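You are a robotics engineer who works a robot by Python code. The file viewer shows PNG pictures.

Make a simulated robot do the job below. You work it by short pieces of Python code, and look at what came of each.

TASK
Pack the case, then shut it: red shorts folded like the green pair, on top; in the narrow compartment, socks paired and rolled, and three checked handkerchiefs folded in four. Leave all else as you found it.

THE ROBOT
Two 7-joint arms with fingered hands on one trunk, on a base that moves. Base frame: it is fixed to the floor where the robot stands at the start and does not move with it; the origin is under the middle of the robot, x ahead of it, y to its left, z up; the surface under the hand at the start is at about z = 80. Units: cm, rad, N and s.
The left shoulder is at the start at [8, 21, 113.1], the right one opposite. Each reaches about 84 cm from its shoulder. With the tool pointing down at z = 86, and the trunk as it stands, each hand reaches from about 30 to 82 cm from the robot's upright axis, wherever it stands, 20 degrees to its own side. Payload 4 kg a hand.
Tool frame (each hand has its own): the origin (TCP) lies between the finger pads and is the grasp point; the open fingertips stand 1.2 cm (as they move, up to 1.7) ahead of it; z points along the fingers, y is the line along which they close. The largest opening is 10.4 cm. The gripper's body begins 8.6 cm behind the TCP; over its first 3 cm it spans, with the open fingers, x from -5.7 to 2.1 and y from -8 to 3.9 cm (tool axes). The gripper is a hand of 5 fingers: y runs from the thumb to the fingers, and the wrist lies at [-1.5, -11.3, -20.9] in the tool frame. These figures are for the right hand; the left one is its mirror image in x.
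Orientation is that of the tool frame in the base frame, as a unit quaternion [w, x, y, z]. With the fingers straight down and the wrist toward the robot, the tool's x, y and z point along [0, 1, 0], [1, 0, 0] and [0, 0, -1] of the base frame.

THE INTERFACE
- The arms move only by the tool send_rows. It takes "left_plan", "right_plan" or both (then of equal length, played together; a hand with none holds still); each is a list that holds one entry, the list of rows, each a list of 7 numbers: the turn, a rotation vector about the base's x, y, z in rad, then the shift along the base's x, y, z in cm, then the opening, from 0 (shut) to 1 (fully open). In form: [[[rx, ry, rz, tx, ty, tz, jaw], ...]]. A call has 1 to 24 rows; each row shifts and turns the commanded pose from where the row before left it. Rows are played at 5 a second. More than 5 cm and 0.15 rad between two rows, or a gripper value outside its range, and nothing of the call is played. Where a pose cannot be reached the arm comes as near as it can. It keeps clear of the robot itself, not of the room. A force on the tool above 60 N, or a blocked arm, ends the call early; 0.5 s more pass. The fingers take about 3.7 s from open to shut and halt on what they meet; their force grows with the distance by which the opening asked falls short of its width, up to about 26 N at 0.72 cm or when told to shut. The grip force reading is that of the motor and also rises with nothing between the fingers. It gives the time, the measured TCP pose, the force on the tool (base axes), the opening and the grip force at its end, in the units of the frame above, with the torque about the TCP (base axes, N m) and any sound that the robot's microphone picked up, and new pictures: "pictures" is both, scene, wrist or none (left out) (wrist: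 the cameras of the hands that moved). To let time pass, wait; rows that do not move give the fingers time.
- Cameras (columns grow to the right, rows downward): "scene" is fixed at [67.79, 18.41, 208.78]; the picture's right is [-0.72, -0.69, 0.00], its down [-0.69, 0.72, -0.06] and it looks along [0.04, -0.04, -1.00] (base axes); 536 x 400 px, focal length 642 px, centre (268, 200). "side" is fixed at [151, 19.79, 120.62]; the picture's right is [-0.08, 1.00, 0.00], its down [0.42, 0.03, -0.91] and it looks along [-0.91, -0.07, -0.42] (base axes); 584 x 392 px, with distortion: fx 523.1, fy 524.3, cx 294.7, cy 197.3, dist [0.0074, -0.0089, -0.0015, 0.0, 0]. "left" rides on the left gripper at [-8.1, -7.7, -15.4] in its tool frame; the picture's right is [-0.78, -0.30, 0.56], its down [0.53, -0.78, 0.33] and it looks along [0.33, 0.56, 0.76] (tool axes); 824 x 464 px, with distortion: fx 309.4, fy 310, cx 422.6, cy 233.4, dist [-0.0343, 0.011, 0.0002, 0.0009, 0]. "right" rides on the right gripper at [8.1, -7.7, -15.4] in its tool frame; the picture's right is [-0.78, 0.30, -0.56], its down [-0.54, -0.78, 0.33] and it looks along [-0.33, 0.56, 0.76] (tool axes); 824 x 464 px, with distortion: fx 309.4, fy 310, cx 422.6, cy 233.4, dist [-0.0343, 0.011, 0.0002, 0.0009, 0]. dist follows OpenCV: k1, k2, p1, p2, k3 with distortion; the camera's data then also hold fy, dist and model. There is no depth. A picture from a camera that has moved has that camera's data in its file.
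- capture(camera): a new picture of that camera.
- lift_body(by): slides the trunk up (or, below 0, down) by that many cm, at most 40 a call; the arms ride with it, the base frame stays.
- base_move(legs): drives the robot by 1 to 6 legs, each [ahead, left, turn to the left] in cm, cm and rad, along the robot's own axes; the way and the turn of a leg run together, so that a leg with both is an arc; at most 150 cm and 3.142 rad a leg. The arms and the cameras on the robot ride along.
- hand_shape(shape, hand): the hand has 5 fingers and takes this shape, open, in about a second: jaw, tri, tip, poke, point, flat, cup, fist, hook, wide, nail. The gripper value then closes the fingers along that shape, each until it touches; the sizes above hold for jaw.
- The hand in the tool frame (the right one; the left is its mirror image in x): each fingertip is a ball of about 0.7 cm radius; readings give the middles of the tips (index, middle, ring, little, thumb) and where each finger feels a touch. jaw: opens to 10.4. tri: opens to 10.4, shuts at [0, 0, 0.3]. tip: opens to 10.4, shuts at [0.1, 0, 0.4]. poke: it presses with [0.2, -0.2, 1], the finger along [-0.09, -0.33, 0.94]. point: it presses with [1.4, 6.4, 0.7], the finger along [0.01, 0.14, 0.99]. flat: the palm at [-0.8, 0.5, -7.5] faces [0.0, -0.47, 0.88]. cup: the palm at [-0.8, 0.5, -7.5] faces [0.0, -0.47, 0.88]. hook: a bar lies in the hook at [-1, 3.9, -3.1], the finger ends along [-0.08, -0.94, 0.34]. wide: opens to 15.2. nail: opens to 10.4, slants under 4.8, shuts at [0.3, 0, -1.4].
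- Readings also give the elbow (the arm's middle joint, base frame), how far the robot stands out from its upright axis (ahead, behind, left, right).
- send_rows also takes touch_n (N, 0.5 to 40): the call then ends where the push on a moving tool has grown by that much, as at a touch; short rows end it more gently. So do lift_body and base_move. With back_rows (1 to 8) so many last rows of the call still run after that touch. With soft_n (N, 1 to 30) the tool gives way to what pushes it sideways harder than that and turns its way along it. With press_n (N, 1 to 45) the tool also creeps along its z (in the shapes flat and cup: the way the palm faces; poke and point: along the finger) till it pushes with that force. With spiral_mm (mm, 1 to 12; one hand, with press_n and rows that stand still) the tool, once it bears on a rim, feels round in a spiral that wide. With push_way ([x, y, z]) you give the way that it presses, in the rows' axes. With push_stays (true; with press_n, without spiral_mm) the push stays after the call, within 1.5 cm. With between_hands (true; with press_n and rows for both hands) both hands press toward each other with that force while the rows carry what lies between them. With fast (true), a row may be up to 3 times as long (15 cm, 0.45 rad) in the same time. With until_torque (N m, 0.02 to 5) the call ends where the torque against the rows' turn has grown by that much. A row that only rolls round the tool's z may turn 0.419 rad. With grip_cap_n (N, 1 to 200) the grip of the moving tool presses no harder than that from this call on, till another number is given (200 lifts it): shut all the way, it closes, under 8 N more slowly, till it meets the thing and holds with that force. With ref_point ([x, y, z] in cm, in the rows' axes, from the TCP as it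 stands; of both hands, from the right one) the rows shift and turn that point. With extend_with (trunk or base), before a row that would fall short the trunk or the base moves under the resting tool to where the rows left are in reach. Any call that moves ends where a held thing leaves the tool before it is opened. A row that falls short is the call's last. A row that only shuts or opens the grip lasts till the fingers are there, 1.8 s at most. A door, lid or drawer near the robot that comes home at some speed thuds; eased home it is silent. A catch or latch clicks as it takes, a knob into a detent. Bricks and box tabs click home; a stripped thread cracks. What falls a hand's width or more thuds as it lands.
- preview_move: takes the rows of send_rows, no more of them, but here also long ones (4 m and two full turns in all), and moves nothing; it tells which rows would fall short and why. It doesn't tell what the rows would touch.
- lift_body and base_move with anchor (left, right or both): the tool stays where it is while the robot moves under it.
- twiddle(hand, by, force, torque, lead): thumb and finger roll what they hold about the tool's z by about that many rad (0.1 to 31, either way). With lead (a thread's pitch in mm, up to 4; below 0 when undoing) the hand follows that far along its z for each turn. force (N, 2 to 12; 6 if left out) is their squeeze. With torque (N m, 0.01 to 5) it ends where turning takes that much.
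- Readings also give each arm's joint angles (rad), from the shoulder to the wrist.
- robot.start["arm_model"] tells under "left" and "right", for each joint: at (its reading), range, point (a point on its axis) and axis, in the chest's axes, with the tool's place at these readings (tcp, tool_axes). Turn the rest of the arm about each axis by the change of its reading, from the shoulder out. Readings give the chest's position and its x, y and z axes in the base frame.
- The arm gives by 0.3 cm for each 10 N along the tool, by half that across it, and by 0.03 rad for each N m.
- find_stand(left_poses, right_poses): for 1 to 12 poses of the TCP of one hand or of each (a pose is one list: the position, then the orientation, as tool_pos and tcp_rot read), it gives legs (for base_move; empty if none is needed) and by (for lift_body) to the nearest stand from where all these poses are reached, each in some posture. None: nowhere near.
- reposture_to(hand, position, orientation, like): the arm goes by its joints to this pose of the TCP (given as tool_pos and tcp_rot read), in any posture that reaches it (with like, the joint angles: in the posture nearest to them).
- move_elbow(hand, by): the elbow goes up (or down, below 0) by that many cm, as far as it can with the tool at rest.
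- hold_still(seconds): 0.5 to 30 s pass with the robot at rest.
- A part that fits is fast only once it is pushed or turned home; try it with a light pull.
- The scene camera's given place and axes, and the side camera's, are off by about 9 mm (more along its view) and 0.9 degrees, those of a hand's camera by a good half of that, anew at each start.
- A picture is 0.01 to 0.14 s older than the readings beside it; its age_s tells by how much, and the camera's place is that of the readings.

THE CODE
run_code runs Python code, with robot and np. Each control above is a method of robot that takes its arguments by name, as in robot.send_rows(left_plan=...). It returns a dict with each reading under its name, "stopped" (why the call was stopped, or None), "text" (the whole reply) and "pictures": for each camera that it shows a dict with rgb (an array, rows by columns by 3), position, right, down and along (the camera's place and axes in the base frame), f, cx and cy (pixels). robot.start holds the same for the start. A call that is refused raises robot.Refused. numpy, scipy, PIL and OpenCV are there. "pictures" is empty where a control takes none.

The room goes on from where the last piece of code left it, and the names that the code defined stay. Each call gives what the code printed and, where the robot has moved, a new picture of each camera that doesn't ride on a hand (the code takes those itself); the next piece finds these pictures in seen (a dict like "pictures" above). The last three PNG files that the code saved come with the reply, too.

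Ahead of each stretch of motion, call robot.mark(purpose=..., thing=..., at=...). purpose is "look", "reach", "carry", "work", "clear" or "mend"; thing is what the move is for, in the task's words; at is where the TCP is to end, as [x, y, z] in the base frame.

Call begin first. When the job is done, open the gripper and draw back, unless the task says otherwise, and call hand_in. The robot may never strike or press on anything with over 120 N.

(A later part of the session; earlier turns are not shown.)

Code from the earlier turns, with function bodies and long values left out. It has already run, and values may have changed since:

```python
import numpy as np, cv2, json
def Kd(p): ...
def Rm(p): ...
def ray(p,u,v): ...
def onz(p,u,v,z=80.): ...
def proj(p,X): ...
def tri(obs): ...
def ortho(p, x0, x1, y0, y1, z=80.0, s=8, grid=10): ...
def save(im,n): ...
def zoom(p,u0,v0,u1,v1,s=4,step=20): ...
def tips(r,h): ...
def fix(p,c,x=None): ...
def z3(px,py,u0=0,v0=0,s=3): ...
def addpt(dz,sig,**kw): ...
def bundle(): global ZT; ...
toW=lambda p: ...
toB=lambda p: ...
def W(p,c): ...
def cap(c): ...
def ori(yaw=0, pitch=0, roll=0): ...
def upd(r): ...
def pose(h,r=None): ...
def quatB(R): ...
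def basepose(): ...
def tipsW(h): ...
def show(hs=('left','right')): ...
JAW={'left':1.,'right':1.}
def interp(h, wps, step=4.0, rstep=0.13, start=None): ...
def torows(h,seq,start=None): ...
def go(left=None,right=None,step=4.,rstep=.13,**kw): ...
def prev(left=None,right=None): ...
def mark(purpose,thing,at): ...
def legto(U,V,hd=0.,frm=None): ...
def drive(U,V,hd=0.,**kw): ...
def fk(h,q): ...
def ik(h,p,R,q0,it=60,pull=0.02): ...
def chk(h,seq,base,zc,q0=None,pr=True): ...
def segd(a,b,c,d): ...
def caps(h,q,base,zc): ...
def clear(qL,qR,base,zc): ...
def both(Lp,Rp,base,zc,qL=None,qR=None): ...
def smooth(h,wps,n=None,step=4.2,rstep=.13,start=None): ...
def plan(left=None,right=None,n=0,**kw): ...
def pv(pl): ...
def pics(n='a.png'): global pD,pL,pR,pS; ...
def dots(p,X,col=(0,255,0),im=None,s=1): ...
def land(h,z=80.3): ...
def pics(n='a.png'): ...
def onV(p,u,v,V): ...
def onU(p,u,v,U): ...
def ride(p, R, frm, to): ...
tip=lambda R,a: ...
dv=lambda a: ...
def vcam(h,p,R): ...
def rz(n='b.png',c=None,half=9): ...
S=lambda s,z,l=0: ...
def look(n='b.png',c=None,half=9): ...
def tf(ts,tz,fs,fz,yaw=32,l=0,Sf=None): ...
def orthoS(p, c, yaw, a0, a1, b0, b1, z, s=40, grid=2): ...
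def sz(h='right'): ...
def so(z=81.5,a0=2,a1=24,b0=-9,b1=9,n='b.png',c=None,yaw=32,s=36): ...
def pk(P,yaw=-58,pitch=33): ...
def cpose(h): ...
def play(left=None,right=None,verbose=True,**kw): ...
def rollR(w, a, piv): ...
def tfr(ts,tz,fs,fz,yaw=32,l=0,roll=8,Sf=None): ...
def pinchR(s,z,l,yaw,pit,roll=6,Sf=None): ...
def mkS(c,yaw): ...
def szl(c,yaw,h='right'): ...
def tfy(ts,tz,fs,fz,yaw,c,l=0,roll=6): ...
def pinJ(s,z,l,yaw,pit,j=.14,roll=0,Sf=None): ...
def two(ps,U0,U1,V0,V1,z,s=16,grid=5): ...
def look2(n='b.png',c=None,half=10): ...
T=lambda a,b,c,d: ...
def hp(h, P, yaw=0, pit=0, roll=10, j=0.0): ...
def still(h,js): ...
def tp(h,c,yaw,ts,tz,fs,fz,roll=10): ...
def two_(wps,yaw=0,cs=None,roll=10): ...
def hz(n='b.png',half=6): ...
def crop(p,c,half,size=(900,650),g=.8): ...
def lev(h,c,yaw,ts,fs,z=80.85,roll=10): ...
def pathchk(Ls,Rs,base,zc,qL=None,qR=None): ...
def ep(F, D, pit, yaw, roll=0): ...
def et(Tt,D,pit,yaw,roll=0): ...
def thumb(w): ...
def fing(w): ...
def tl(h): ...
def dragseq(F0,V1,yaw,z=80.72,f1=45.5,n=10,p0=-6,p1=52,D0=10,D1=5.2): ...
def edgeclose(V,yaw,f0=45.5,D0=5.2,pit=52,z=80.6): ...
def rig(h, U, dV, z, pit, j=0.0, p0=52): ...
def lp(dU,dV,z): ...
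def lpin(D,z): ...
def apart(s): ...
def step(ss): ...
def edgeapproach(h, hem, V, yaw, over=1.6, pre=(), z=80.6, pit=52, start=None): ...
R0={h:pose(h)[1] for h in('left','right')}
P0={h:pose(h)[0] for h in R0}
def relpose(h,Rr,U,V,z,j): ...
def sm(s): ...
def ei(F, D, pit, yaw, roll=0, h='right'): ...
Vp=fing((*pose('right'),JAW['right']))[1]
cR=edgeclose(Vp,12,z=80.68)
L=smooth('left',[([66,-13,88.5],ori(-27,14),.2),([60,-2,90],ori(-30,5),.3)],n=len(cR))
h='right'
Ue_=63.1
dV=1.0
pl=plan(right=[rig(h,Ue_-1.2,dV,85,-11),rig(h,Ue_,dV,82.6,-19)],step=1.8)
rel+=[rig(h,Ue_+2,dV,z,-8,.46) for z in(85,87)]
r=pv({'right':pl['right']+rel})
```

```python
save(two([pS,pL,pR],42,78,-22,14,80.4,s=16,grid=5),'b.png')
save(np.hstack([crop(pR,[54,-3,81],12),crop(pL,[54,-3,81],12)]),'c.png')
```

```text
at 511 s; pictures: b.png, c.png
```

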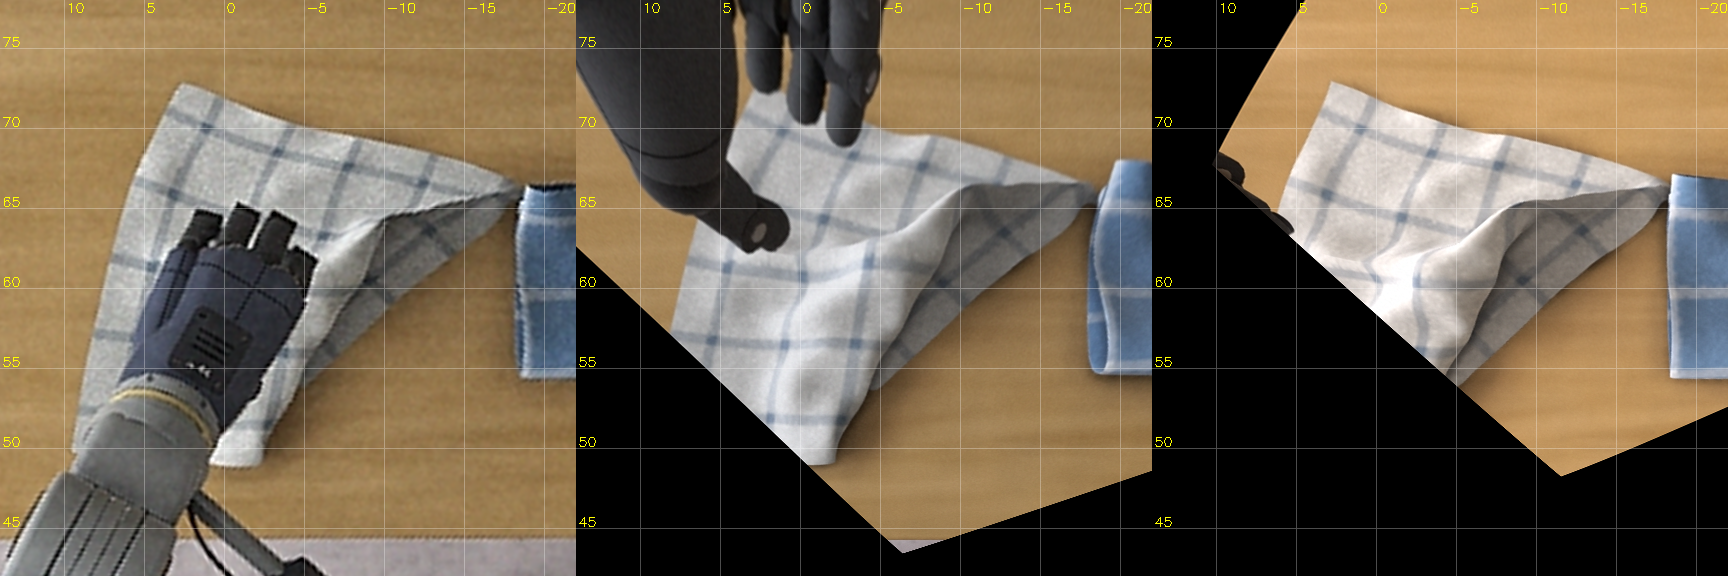

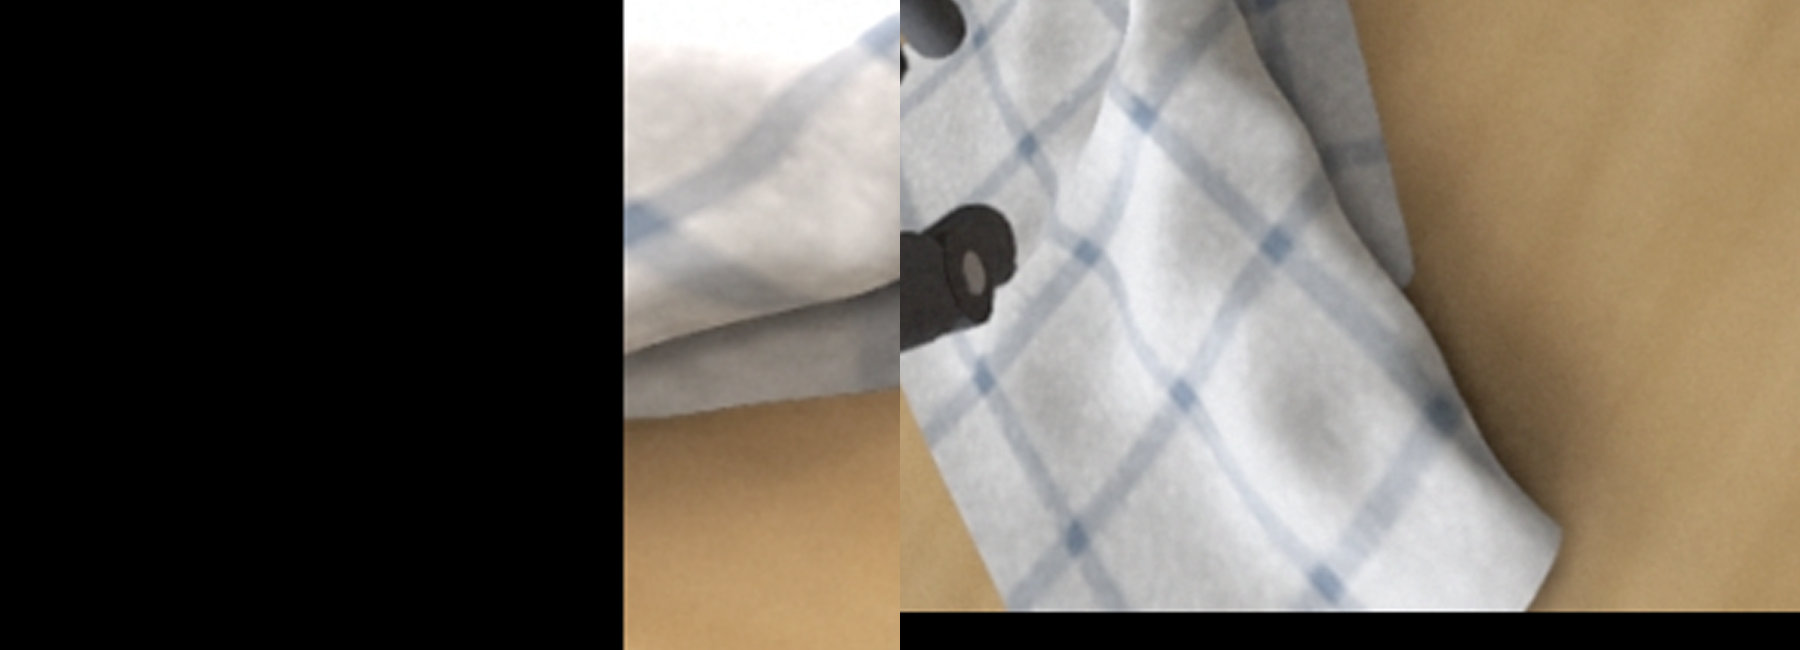

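```python
mark('work','blue handkerchief',[74.5,-29,83])
pl=plan(right=[et([58,-27,86],3.4,14,8)]);play(**pl,verbose=False)
drive(-3.5,-9,0,anchor='right')
Lk=np.array([66.,-20.7]);rad=11.9
def arc(a): return Lk+rad*np.array([np.cos(np.radians(a)),np.sin(np.radians(a))])
A=np.linspace(218,312,9)
pl=plan(right=[et([*arc(218),83.5],3.4,22,5),et([*arc(218),82],3.4,24,5)],step=2.5)
R_=pl['right']+[et([*arc(218),z],3.4,24,5) for z in(81.3,80.9)]+[et([*arc(a),80.9],3.4,24+11*i/8,5+8*i/8) for i,a in enumerate(A)][1:]+[et([*arc(312),z],3.4,35,13) for z in(82.5,85)]
r=pv({'right':R_})
if 'every row' in r['text']:
    play(right=R_);pics('a.png');save(ortho(pS,40,84,-42,16,80.4,s=18,grid=5),'b.png')
```

```text
left p [60.71  8.99 90.05] y [ 0.86 -0.5   0.09] z [ 0.08 -0.04 -1.  ] open 3.07 grip 0.0 F [ 1.5 -0.1  1.1] elb [ 27.  31. 123.] q [ 0.67  1.59 -2.05  1.22  1.82 -0.39 -0.06]
right p [ 59.5  -27.16  86.75] y [0.96 0.13 0.24] z [ 0.24  0.04 -0.97] open 1.87 grip 0.1 F [ 0.6  0.6 -2. ] elb [ 17. -43.  97.] q [ 0.7   0.67 -1.09  1.43  0.33 -0.89  0.34]
base [-3.758 -9.584 -0.001] chest z 121.64 t 515.2 stopped None
14 rows: every row is in reach
right fingertips at the last pose, as now bent (base frame): [[81.5, -5.0, 86.8], [82.4, -6.5, 86.8], [83.1, -8.0, 87.2], [83.3, -9.5, 88.3], [79.3, -6.9, 84.9]]
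right p [ 75.17 -29.18  86.19] y [0.8  0.19 0.57] z [ 0.56  0.13 -0.82] open 1.92 grip 0.1 F [-0.9 -1.2 -1.2] elb [ 27. -43. 106.] q [ 0.44  1.04 -1.42  0.62  0.72  0.03  0.41]
base [-3.761 -9.593 -0.001] chest z 121.64 t 519.1 stopped None
at 519 s; pictures: scene, side, a.png, b.png
```

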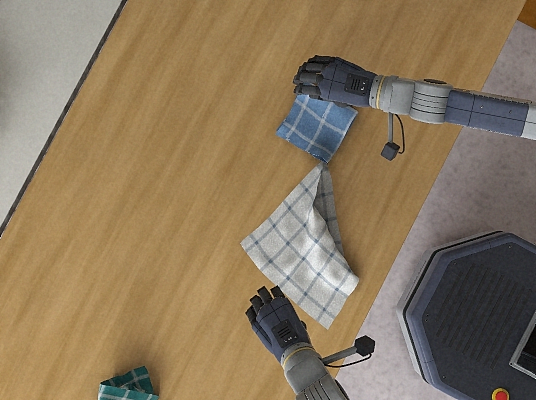

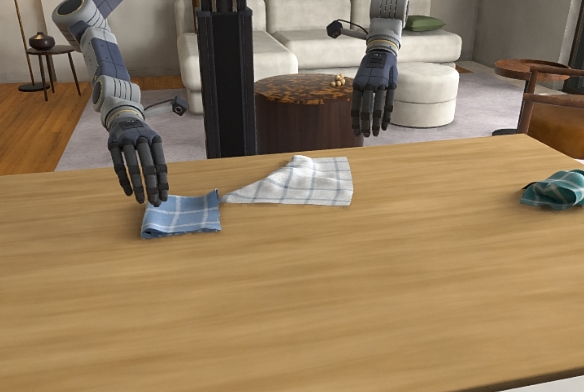

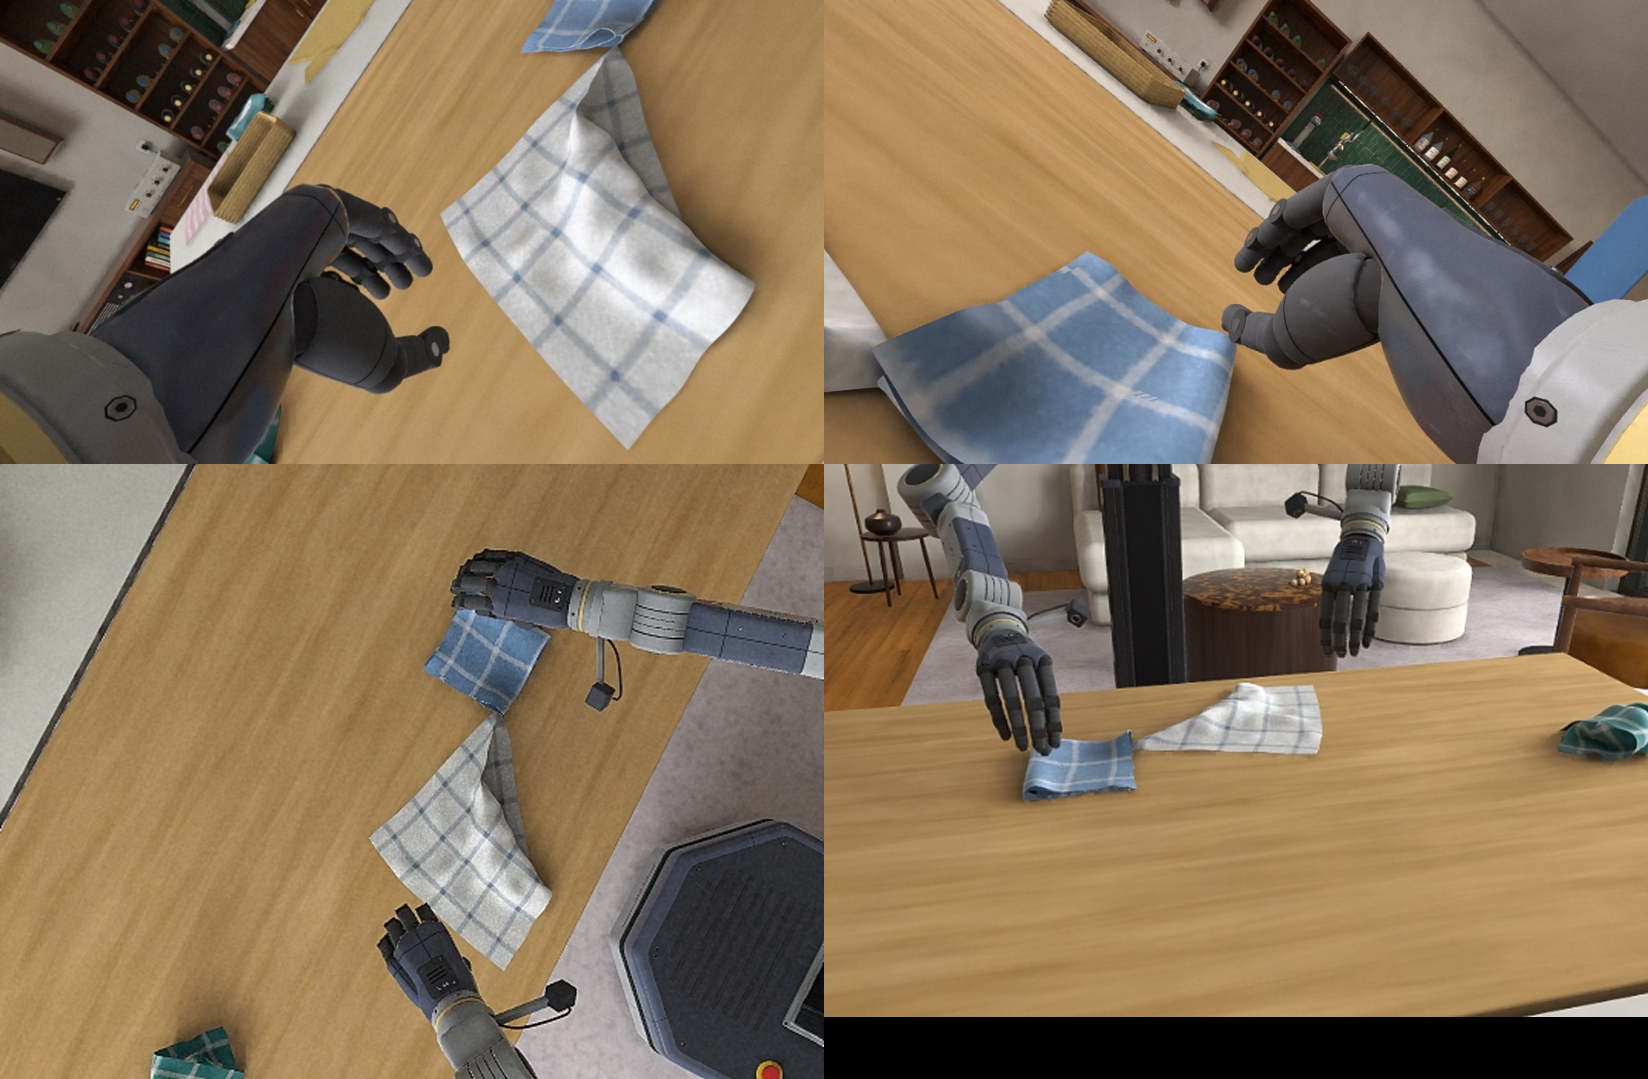

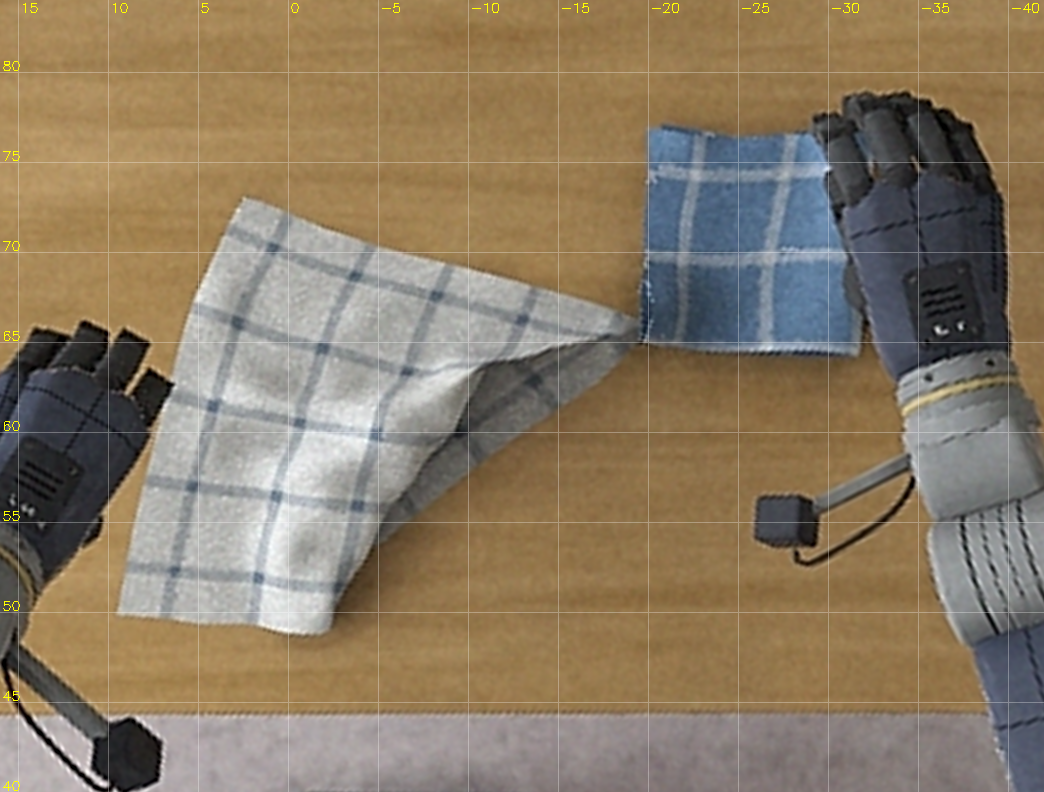

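```python
mark('work','white handkerchief',[47,-8,80.5])
Lk=np.array([66.5,-19.7]);FL=[53.1,5.8]
dL=dragseq(FL,1.9,-12,z=80.62,n=12)
def arcp(a,r): return Lk+r*np.array([np.cos(np.radians(a)),np.sin(np.radians(a))])
dR=[ei([*arcp(129.5+47*(1-(1-s)**1.3),14.9+.2*s),80.62],4,-18,14,-6) for s in np.linspace(0,1,13)[1:]]
p0=arcp(129.5,14.9);print(p0)
pl=plan(left=[ep([FL[0]+.5,FL[1]+.5,84.5],9.5,-6,-14),ep([*FL,81.4],10,-6,-12)],right=[ei([64,-18,87.5],4,2,14,-3),ei([p0[0]-.3,p0[1]-.6,84],4,-18,14,-6),ei([p0[0]-.1,p0[1]-.2,81.5],4,-18,14,-6)])
full={'left':pl['left']+[ep([*FL,80.9],10,-6,-12),ep([*FL,80.62],10,-6,-12)]+dL,'right':pl['right']+[ei([*p0,80.9],4,-18,14,-6),ei([*p0,80.62],4,-18,14,-6)]+dR}
o,_,_=pathchk(full['left'],full['right'],basepose(),121.6);print(o[:,6])
r=pv(full)
if 'every row' in r['text'] and o[:,6].min()>0:
    play(**full);pics('a.png');save(ortho(pS,38,80,-36,12,80.4,s=18,grid=5),'b.png')
```

```text
[57.02243452 -8.20279371]
[25.72 23.11 19.88 16.61 13.37  9.48  5.48  4.18  4.54  4.45  4.45  4.73  6.13  7.37  8.54  9.38 10.25 11.15 12.06 12.96 13.83 14.64 15.31]
23 rows: every row is in reach
left fingertips at the last pose, as now bent (base frame): [[42.8, 14.3, 80.3], [42.7, 16.0, 80.4], [42.3, 17.6, 80.6], [41.3, 19.1, 81.5], [39.8, 14.6, 76.7]]
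right fingertips at the last pose, as now bent (base frame): [[54.4, -3.3, 80.7], [55.4, -4.7, 80.9], [56.4, -6.0, 81.4], [57.6, -6.8, 82.6], [51.9, -5.5, 81.9]]
| right_touch: [[0.97, 1.99, 1.21], -, -, -, -]
left p [43.6   2.28 78.91] y [ 0.6  -0.13  0.79] z [ 0.77 -0.16 -0.61] open 3.82 grip 0.0 F [0.3 0.9 4.3] elb [10. 31. 99.] q [ 1.22  0.7  -2.52  1.46 -1.52 -1.04  2.34]
right p [ 49.78 -19.6   81.85] y [ 0.93  0.23 -0.3 ] z [-0.27 -0.17 -0.95] open 2.4 grip 0.1 F [0.4 2.2 1.7] elb [ 26. -43. 104.] q [ 0.46  0.99 -1.43  1.32  0.71 -1.31  0.57]
base [-3.761 -9.593 -0.001] chest z 121.62 t 524.2 stopped None
at 524 s; pictures: scene, side, a.png, b.png
```

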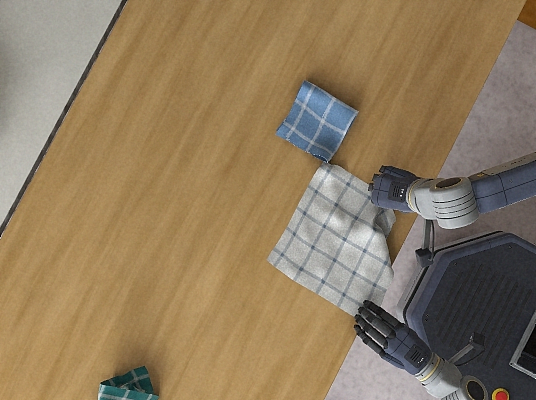

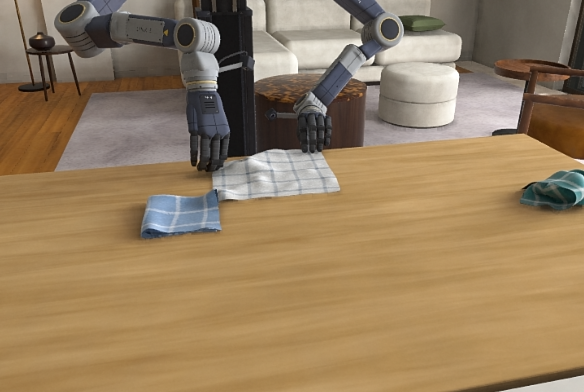

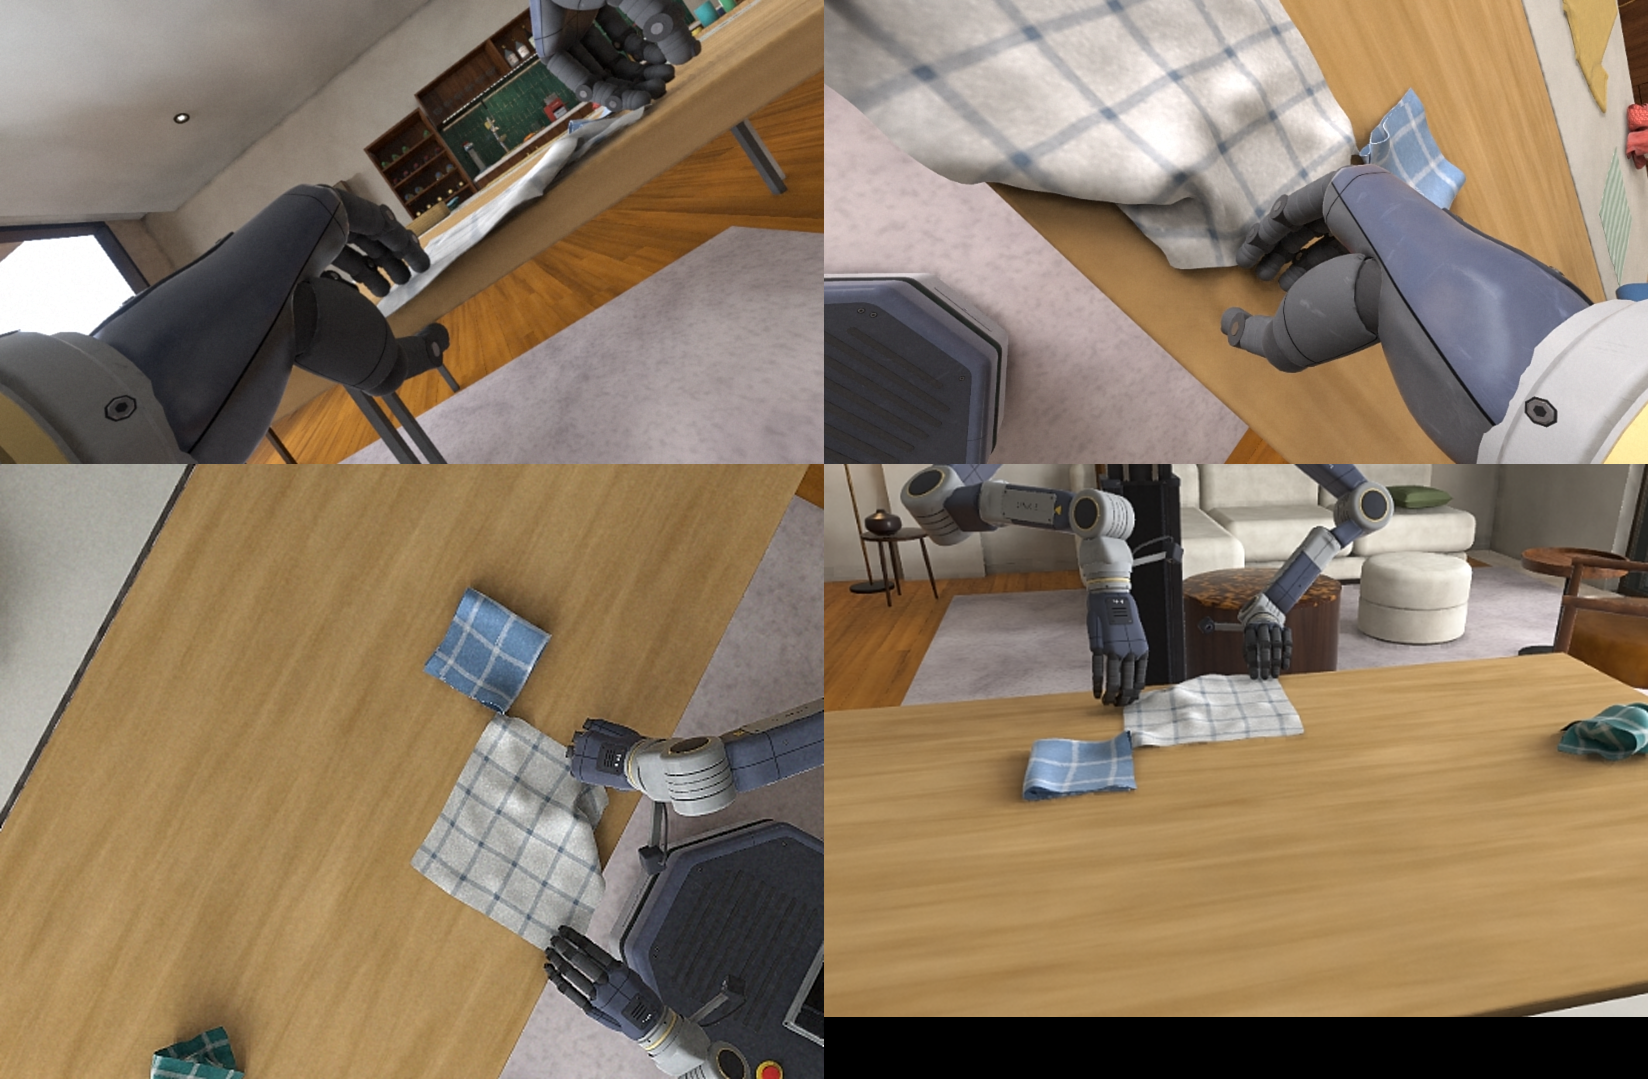

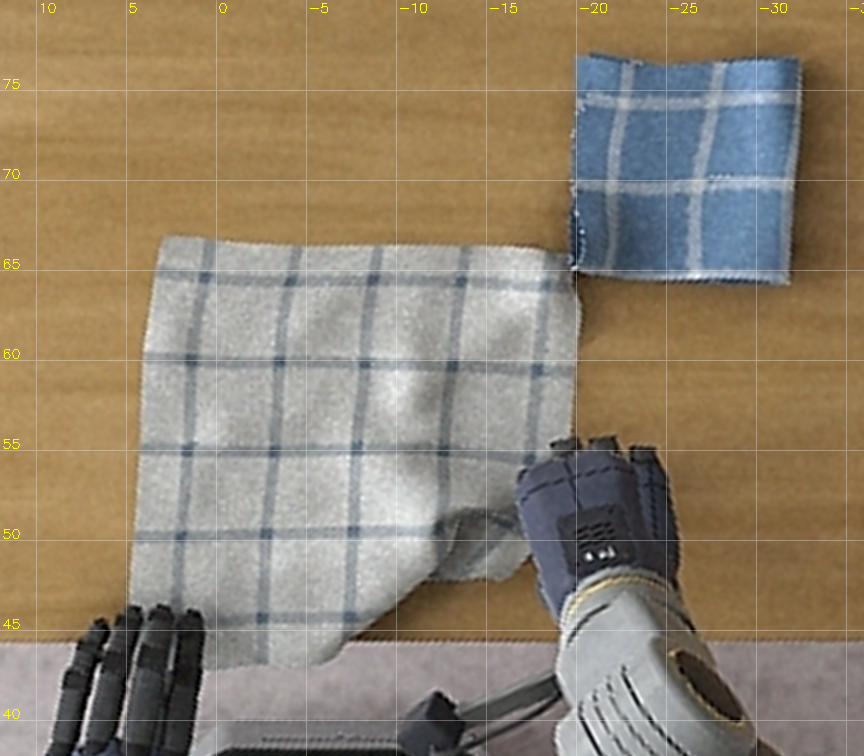

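```python
mark('work','white handkerchief',[43,-19.3,81.8])
p0=tipsW('right')[0][:2];print(p0)
p1=np.array([44.8,-18.8])
R_=[ei([*(p0+(p1-p0)*s),80.62],4,-18+10*s,14,-6) for s in(.12,.3,.5,.7,.88,1)]
r=pv({'right':R_})
if 'every row' in r['text']:
    play(right=R_);pics('a.png');save(np.hstack([ortho(pS,38,80,-36,12,80.4,s=16,grid=5),crop(pL,[44,-13,78],12,(900,672))]),'b.png')
```

```text
[ 51.21638928 -18.65104929]
6 rows: every row is in reach
right fingertips at the last pose, as now bent (base frame): [[48.4, -5.2, 80.4], [49.3, -6.6, 80.6], [50.2, -8.0, 81.2], [51.2, -8.9, 82.6], [45.4, -7.7, 81.2]]
| right_touch: [[1.04, 2.25, 1.21], -, -, -, -]
right p [ 43.32 -19.91  81.63] y [ 0.96  0.23 -0.13] z [-0.1  -0.14 -0.98] open 2.38 grip 0.0 F [4.4 0.5 7.6] elb [ 20. -47. 101.] q [ 0.73  0.84 -1.66  1.71  0.4  -1.3   0.78]
base [-3.761 -9.593 -0.001] chest z 121.57 t 526.0 stopped None
at 526 s; pictures: scene, side, a.png, b.png
```

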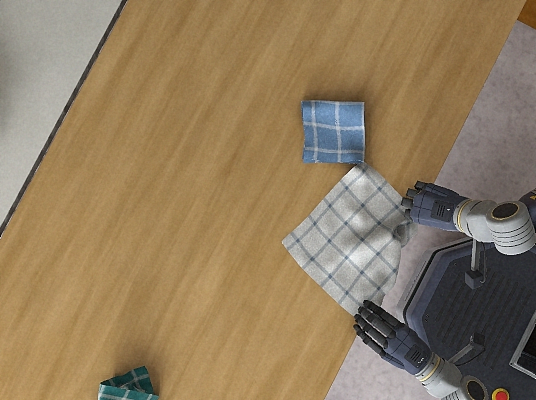

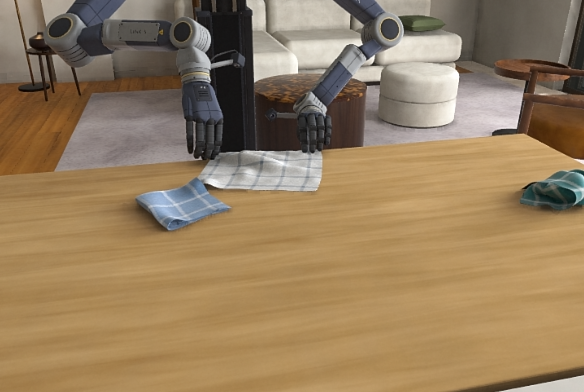

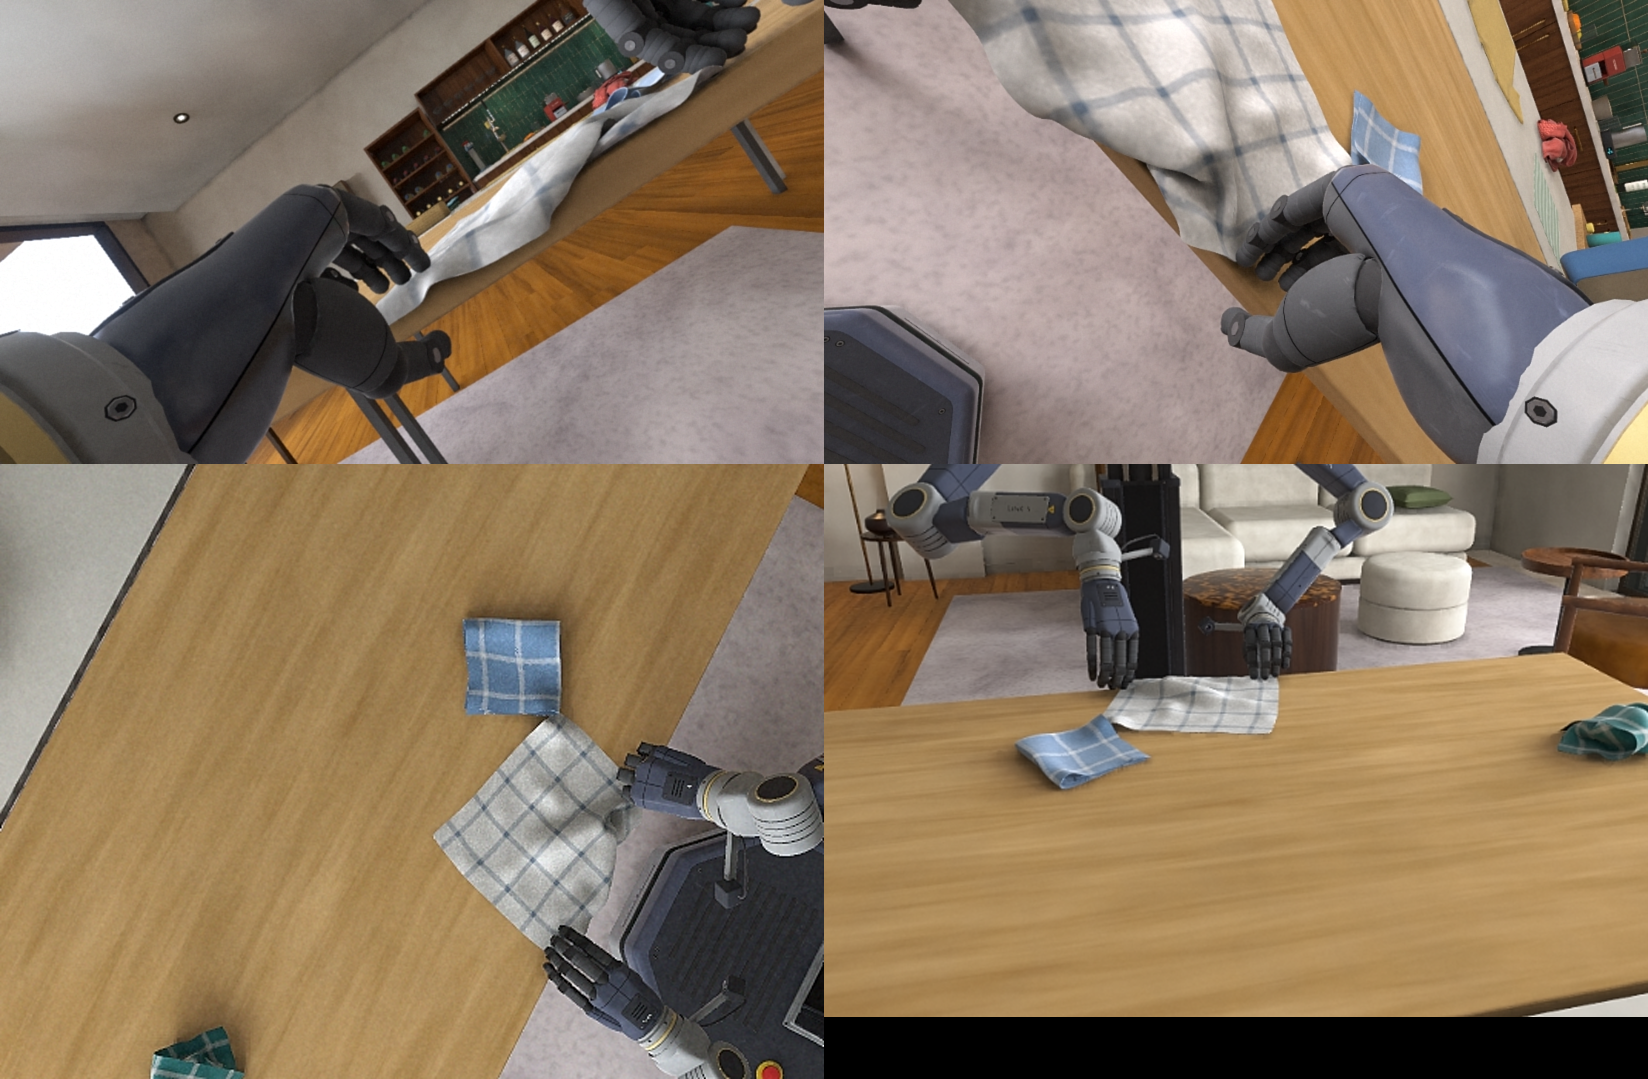

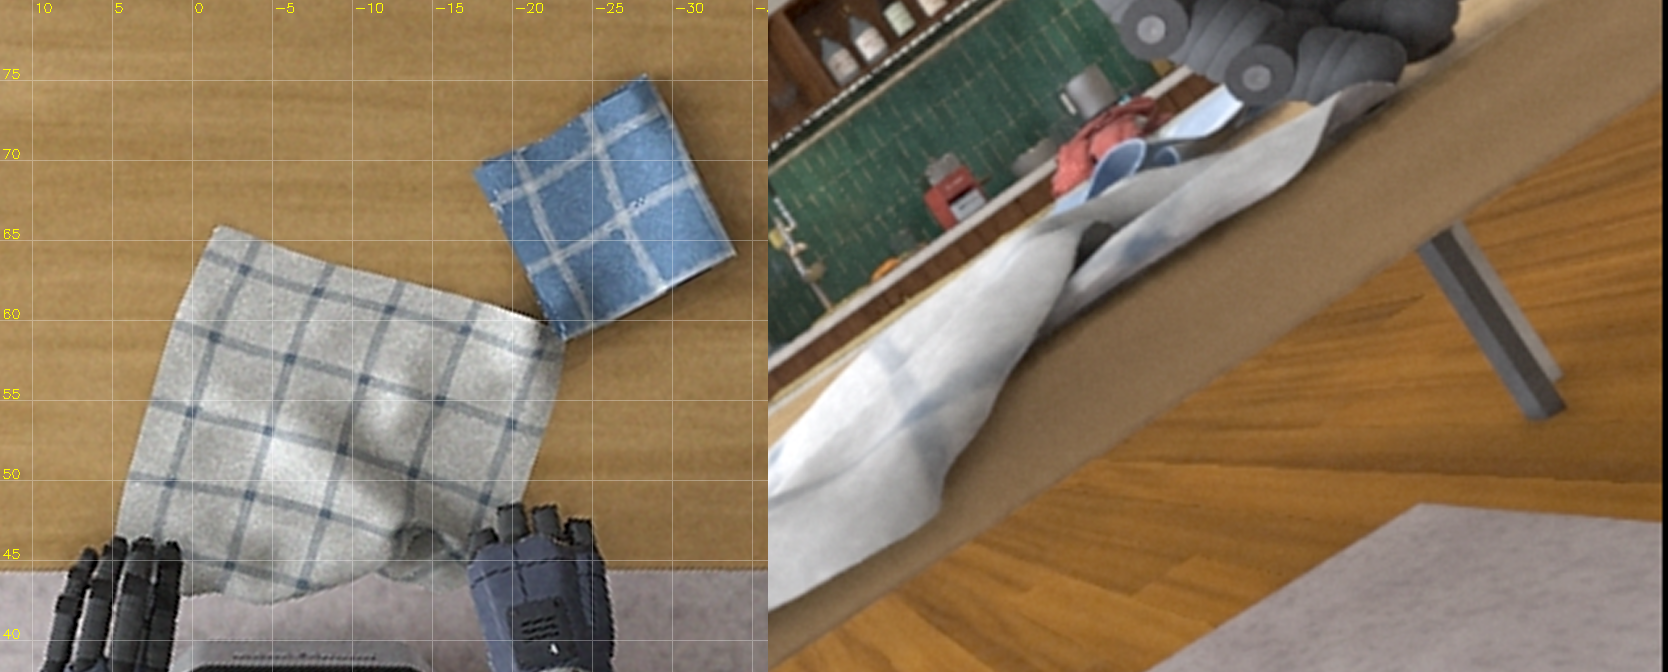

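```python
mark('work','white handkerchief',[44.5,-18,81.7])
cL=edgeclose(1.9,-12)
q0=np.array([55.,-17.5])
R_=smooth('right',[ei([45,-18.8,83],4,-8,14,-4),ei([50,-18,85],4,-10,14,-2),ei([*q0,82.5],4,-12,14,0)],n=7)+[ei([*q0,81.1],4,-12,14,0),ei([*q0,80.6],4,-12,14,0)]
play(left=cL,right=R_,grip_cap_n=14)
R0['left']=pose('left')[1];P0['left']=pose('left')[0]
q1=np.array([45.6,-16.5]);ss=(.1,.25,.42,.6,.77,.92,1,1)
R_=[ei([*(q0+(q1-q0)*s),80.6],4,-12-3*s,14,0) for s in ss]
L=[rig('left',43.4-7.5*s,.3*s,80.8+.3*s,52-12*s) for s in ss]
r=pv({'left':L,'right':R_})
if 'every row' in r['text']:
    play(left=L,right=R_);pics('a.png');save(np.hstack([ortho(pS,34,76,-36,12,80.4,s=16,grid=5),crop(pL,[44,-13,75],14,(900,672))]),'b.png')
```

```text
left p [43.36  2.01 80.75] y [ 0.6  -0.13  0.79] z [ 0.77 -0.17 -0.62] open 0.0 grip 9.6 F [0.2 0.6 7.5] elb [ 10.  32. 100.] q [ 1.24  0.73 -2.52  1.54 -1.49 -1.03  2.29]
right p [ 53.43 -18.56  81.54] y [ 0.95  0.23 -0.21] z [-0.2  -0.05 -0.98] open 2.5 grip 0.1 F [-0.7  0.3  5.1] elb [ 26. -43. 104.] q [ 0.45  0.98 -1.39  1.23  0.73 -1.14  0.55]
base [-3.761 -9.593 -0.001] chest z 121.57 t 528.3 stopped None
8 rows: left hand would fall short: row 2, 3, 4, 5, 6, 7 (row 2: joint 3 at its end (1 is at the shoulder); short by 0.5 cm and 0.017 rad; another posture of the arm reaches the last pose; with extend_with the robot looks for a place from which the rows are in reach)
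left fingertips at the last pose, as now bent (base frame): [[34.6, 12.0, 80.9], [34.3, 13.7, 80.6], [33.7, 15.4, 80.7], [32.8, 16.8, 81.7], [33.6, 12.5, 80.1]]
right fingertips at the last pose, as now bent (base frame): [[48.3, -2.9, 80.3], [49.3, -4.2, 80.3], [50.3, -5.6, 80.7], [51.4, -6.5, 81.9], [45.4, -5.2, 81.4]]
at 529 s; pictures: scene, side
```

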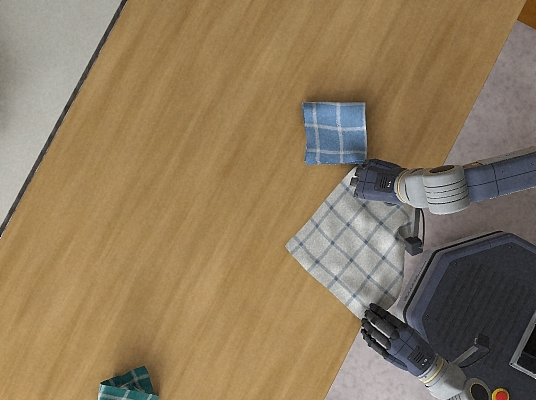

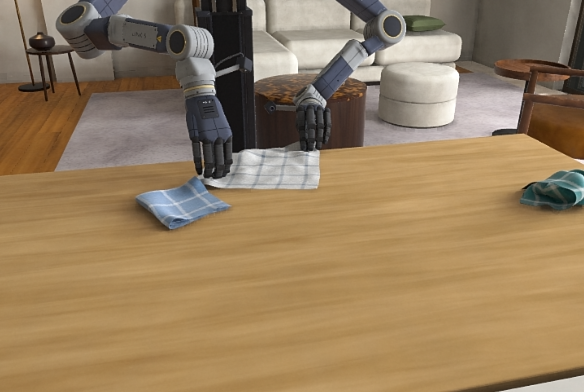

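```python
L=[rig('left',43.4-7*s,.3*s,80.8+.8*s,52-40*min(1,s*1.0+.08)) for s in ss]
o,_,_=pathchk(L,R_,basepose(),121.6);print(o[:,6],o[:,1])
r=pv({'left':L,'right':R_})
if 'every row' in r['text'] and o[:,6].min()>0:
    play(left=L,right=R_);pics('a.png');save(np.hstack([ortho(pS,34,76,-36,12,80.4,s=16,grid=5),crop(pL,[44,-13,75],14,(900,672))]),'b.png')
```

```text
[14.72 14.1  13.46 12.86 12.39 11.71 11.57 11.57] [0.07 0.08 0.11 0.15 0.2  0.26 0.24 0.24]
8 rows: every row is in reach
left fingertips at the last pose, as now bent (base frame): [[35.0, 12.1, 81.0], [34.6, 13.9, 80.8], [34.0, 15.5, 80.9], [33.6, 17.1, 81.9], [33.7, 12.7, 80.8]]
right fingertips at the last pose, as now bent (base frame): [[48.3, -2.9, 80.3], [49.3, -4.2, 80.3], [50.3, -5.6, 80.7], [51.4, -6.5, 81.9], [45.4, -5.2, 81.4]]
left p [36.46  2.31 81.55] y [ 0.97 -0.13  0.22] z [ 0.2  -0.17 -0.96] open 0.0 grip 13.4 F [ 0.2 -0.3  0.8] elb [ 13.  36. 107.] q [ 1.19  1.02 -2.37  2.03 -0.26 -0.89  1.62]
right p [ 44.15 -17.53  81.68] y [ 0.94  0.23 -0.25] z [-0.25 -0.06 -0.97] open 2.5 grip 0.1 F [ 2.2 -1.4  4.7] elb [ 22. -45. 102.] q [ 0.61  0.87 -1.51  1.57  0.61 -1.32  0.71]
base [-3.761 -9.593 -0.001] chest z 121.63 t 531.4 stopped None
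at 533 s; pictures: scene, side, a.png, b.png
```

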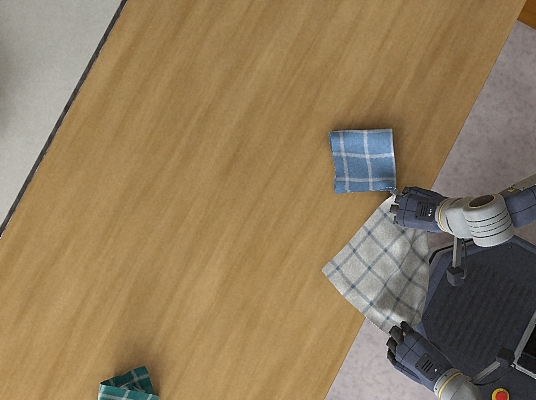

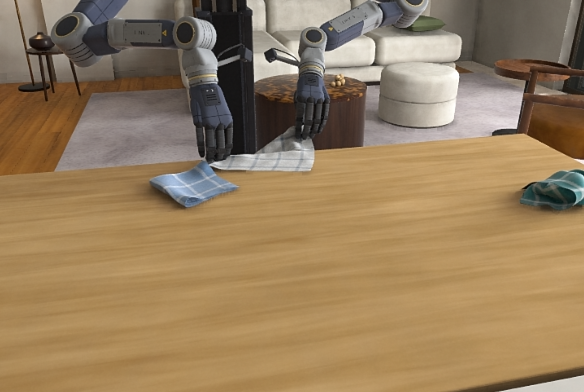

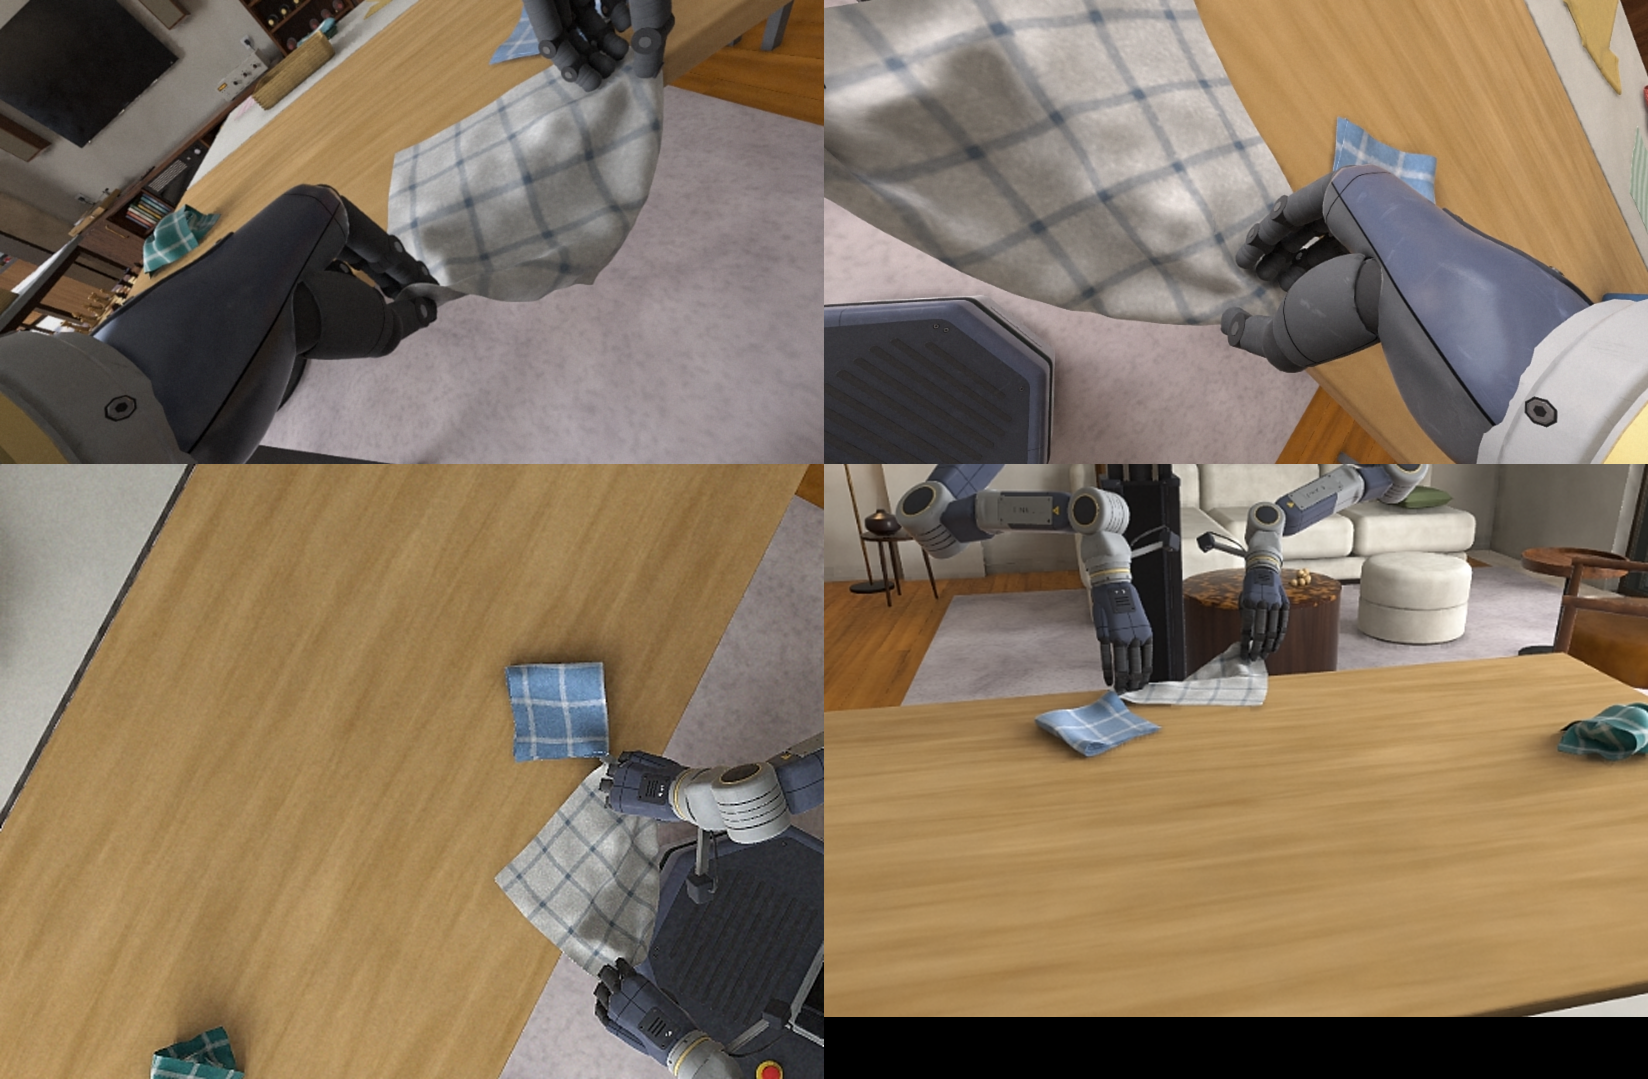

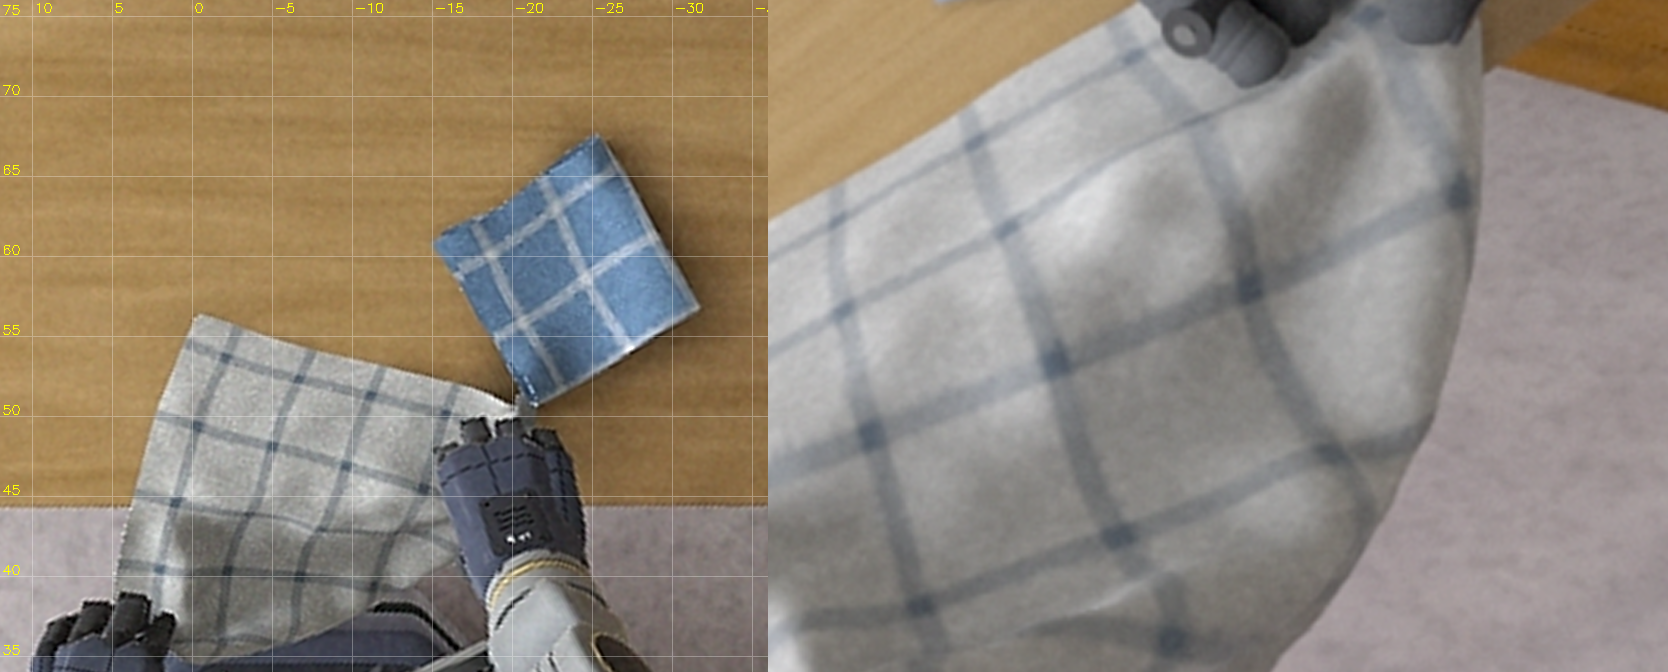

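```python
im=cv2.resize(pL['rgb'][40:330,370:700],None,fx=3.2,fy=3.2,interpolation=cv2.INTER_CUBIC)
im2=cv2.resize(pR['rgb'][60:350,0:470],None,fx=2,fy=2,interpolation=cv2.INTER_CUBIC)
H=im.shape[0];im2=np.vstack([im2,np.zeros((H-im2.shape[0],im2.shape[1],3),np.uint8)])
save((255*(np.hstack([im,im2])/255.)**.8).astype(np.uint8),'b.png');print(pL['position'],pR['position'])
```

```text
[24.98952653 -2.35270041 95.94107128] [ 38.78705095 -10.69729449  98.03741862]
at 533 s; pictures: b.png
```

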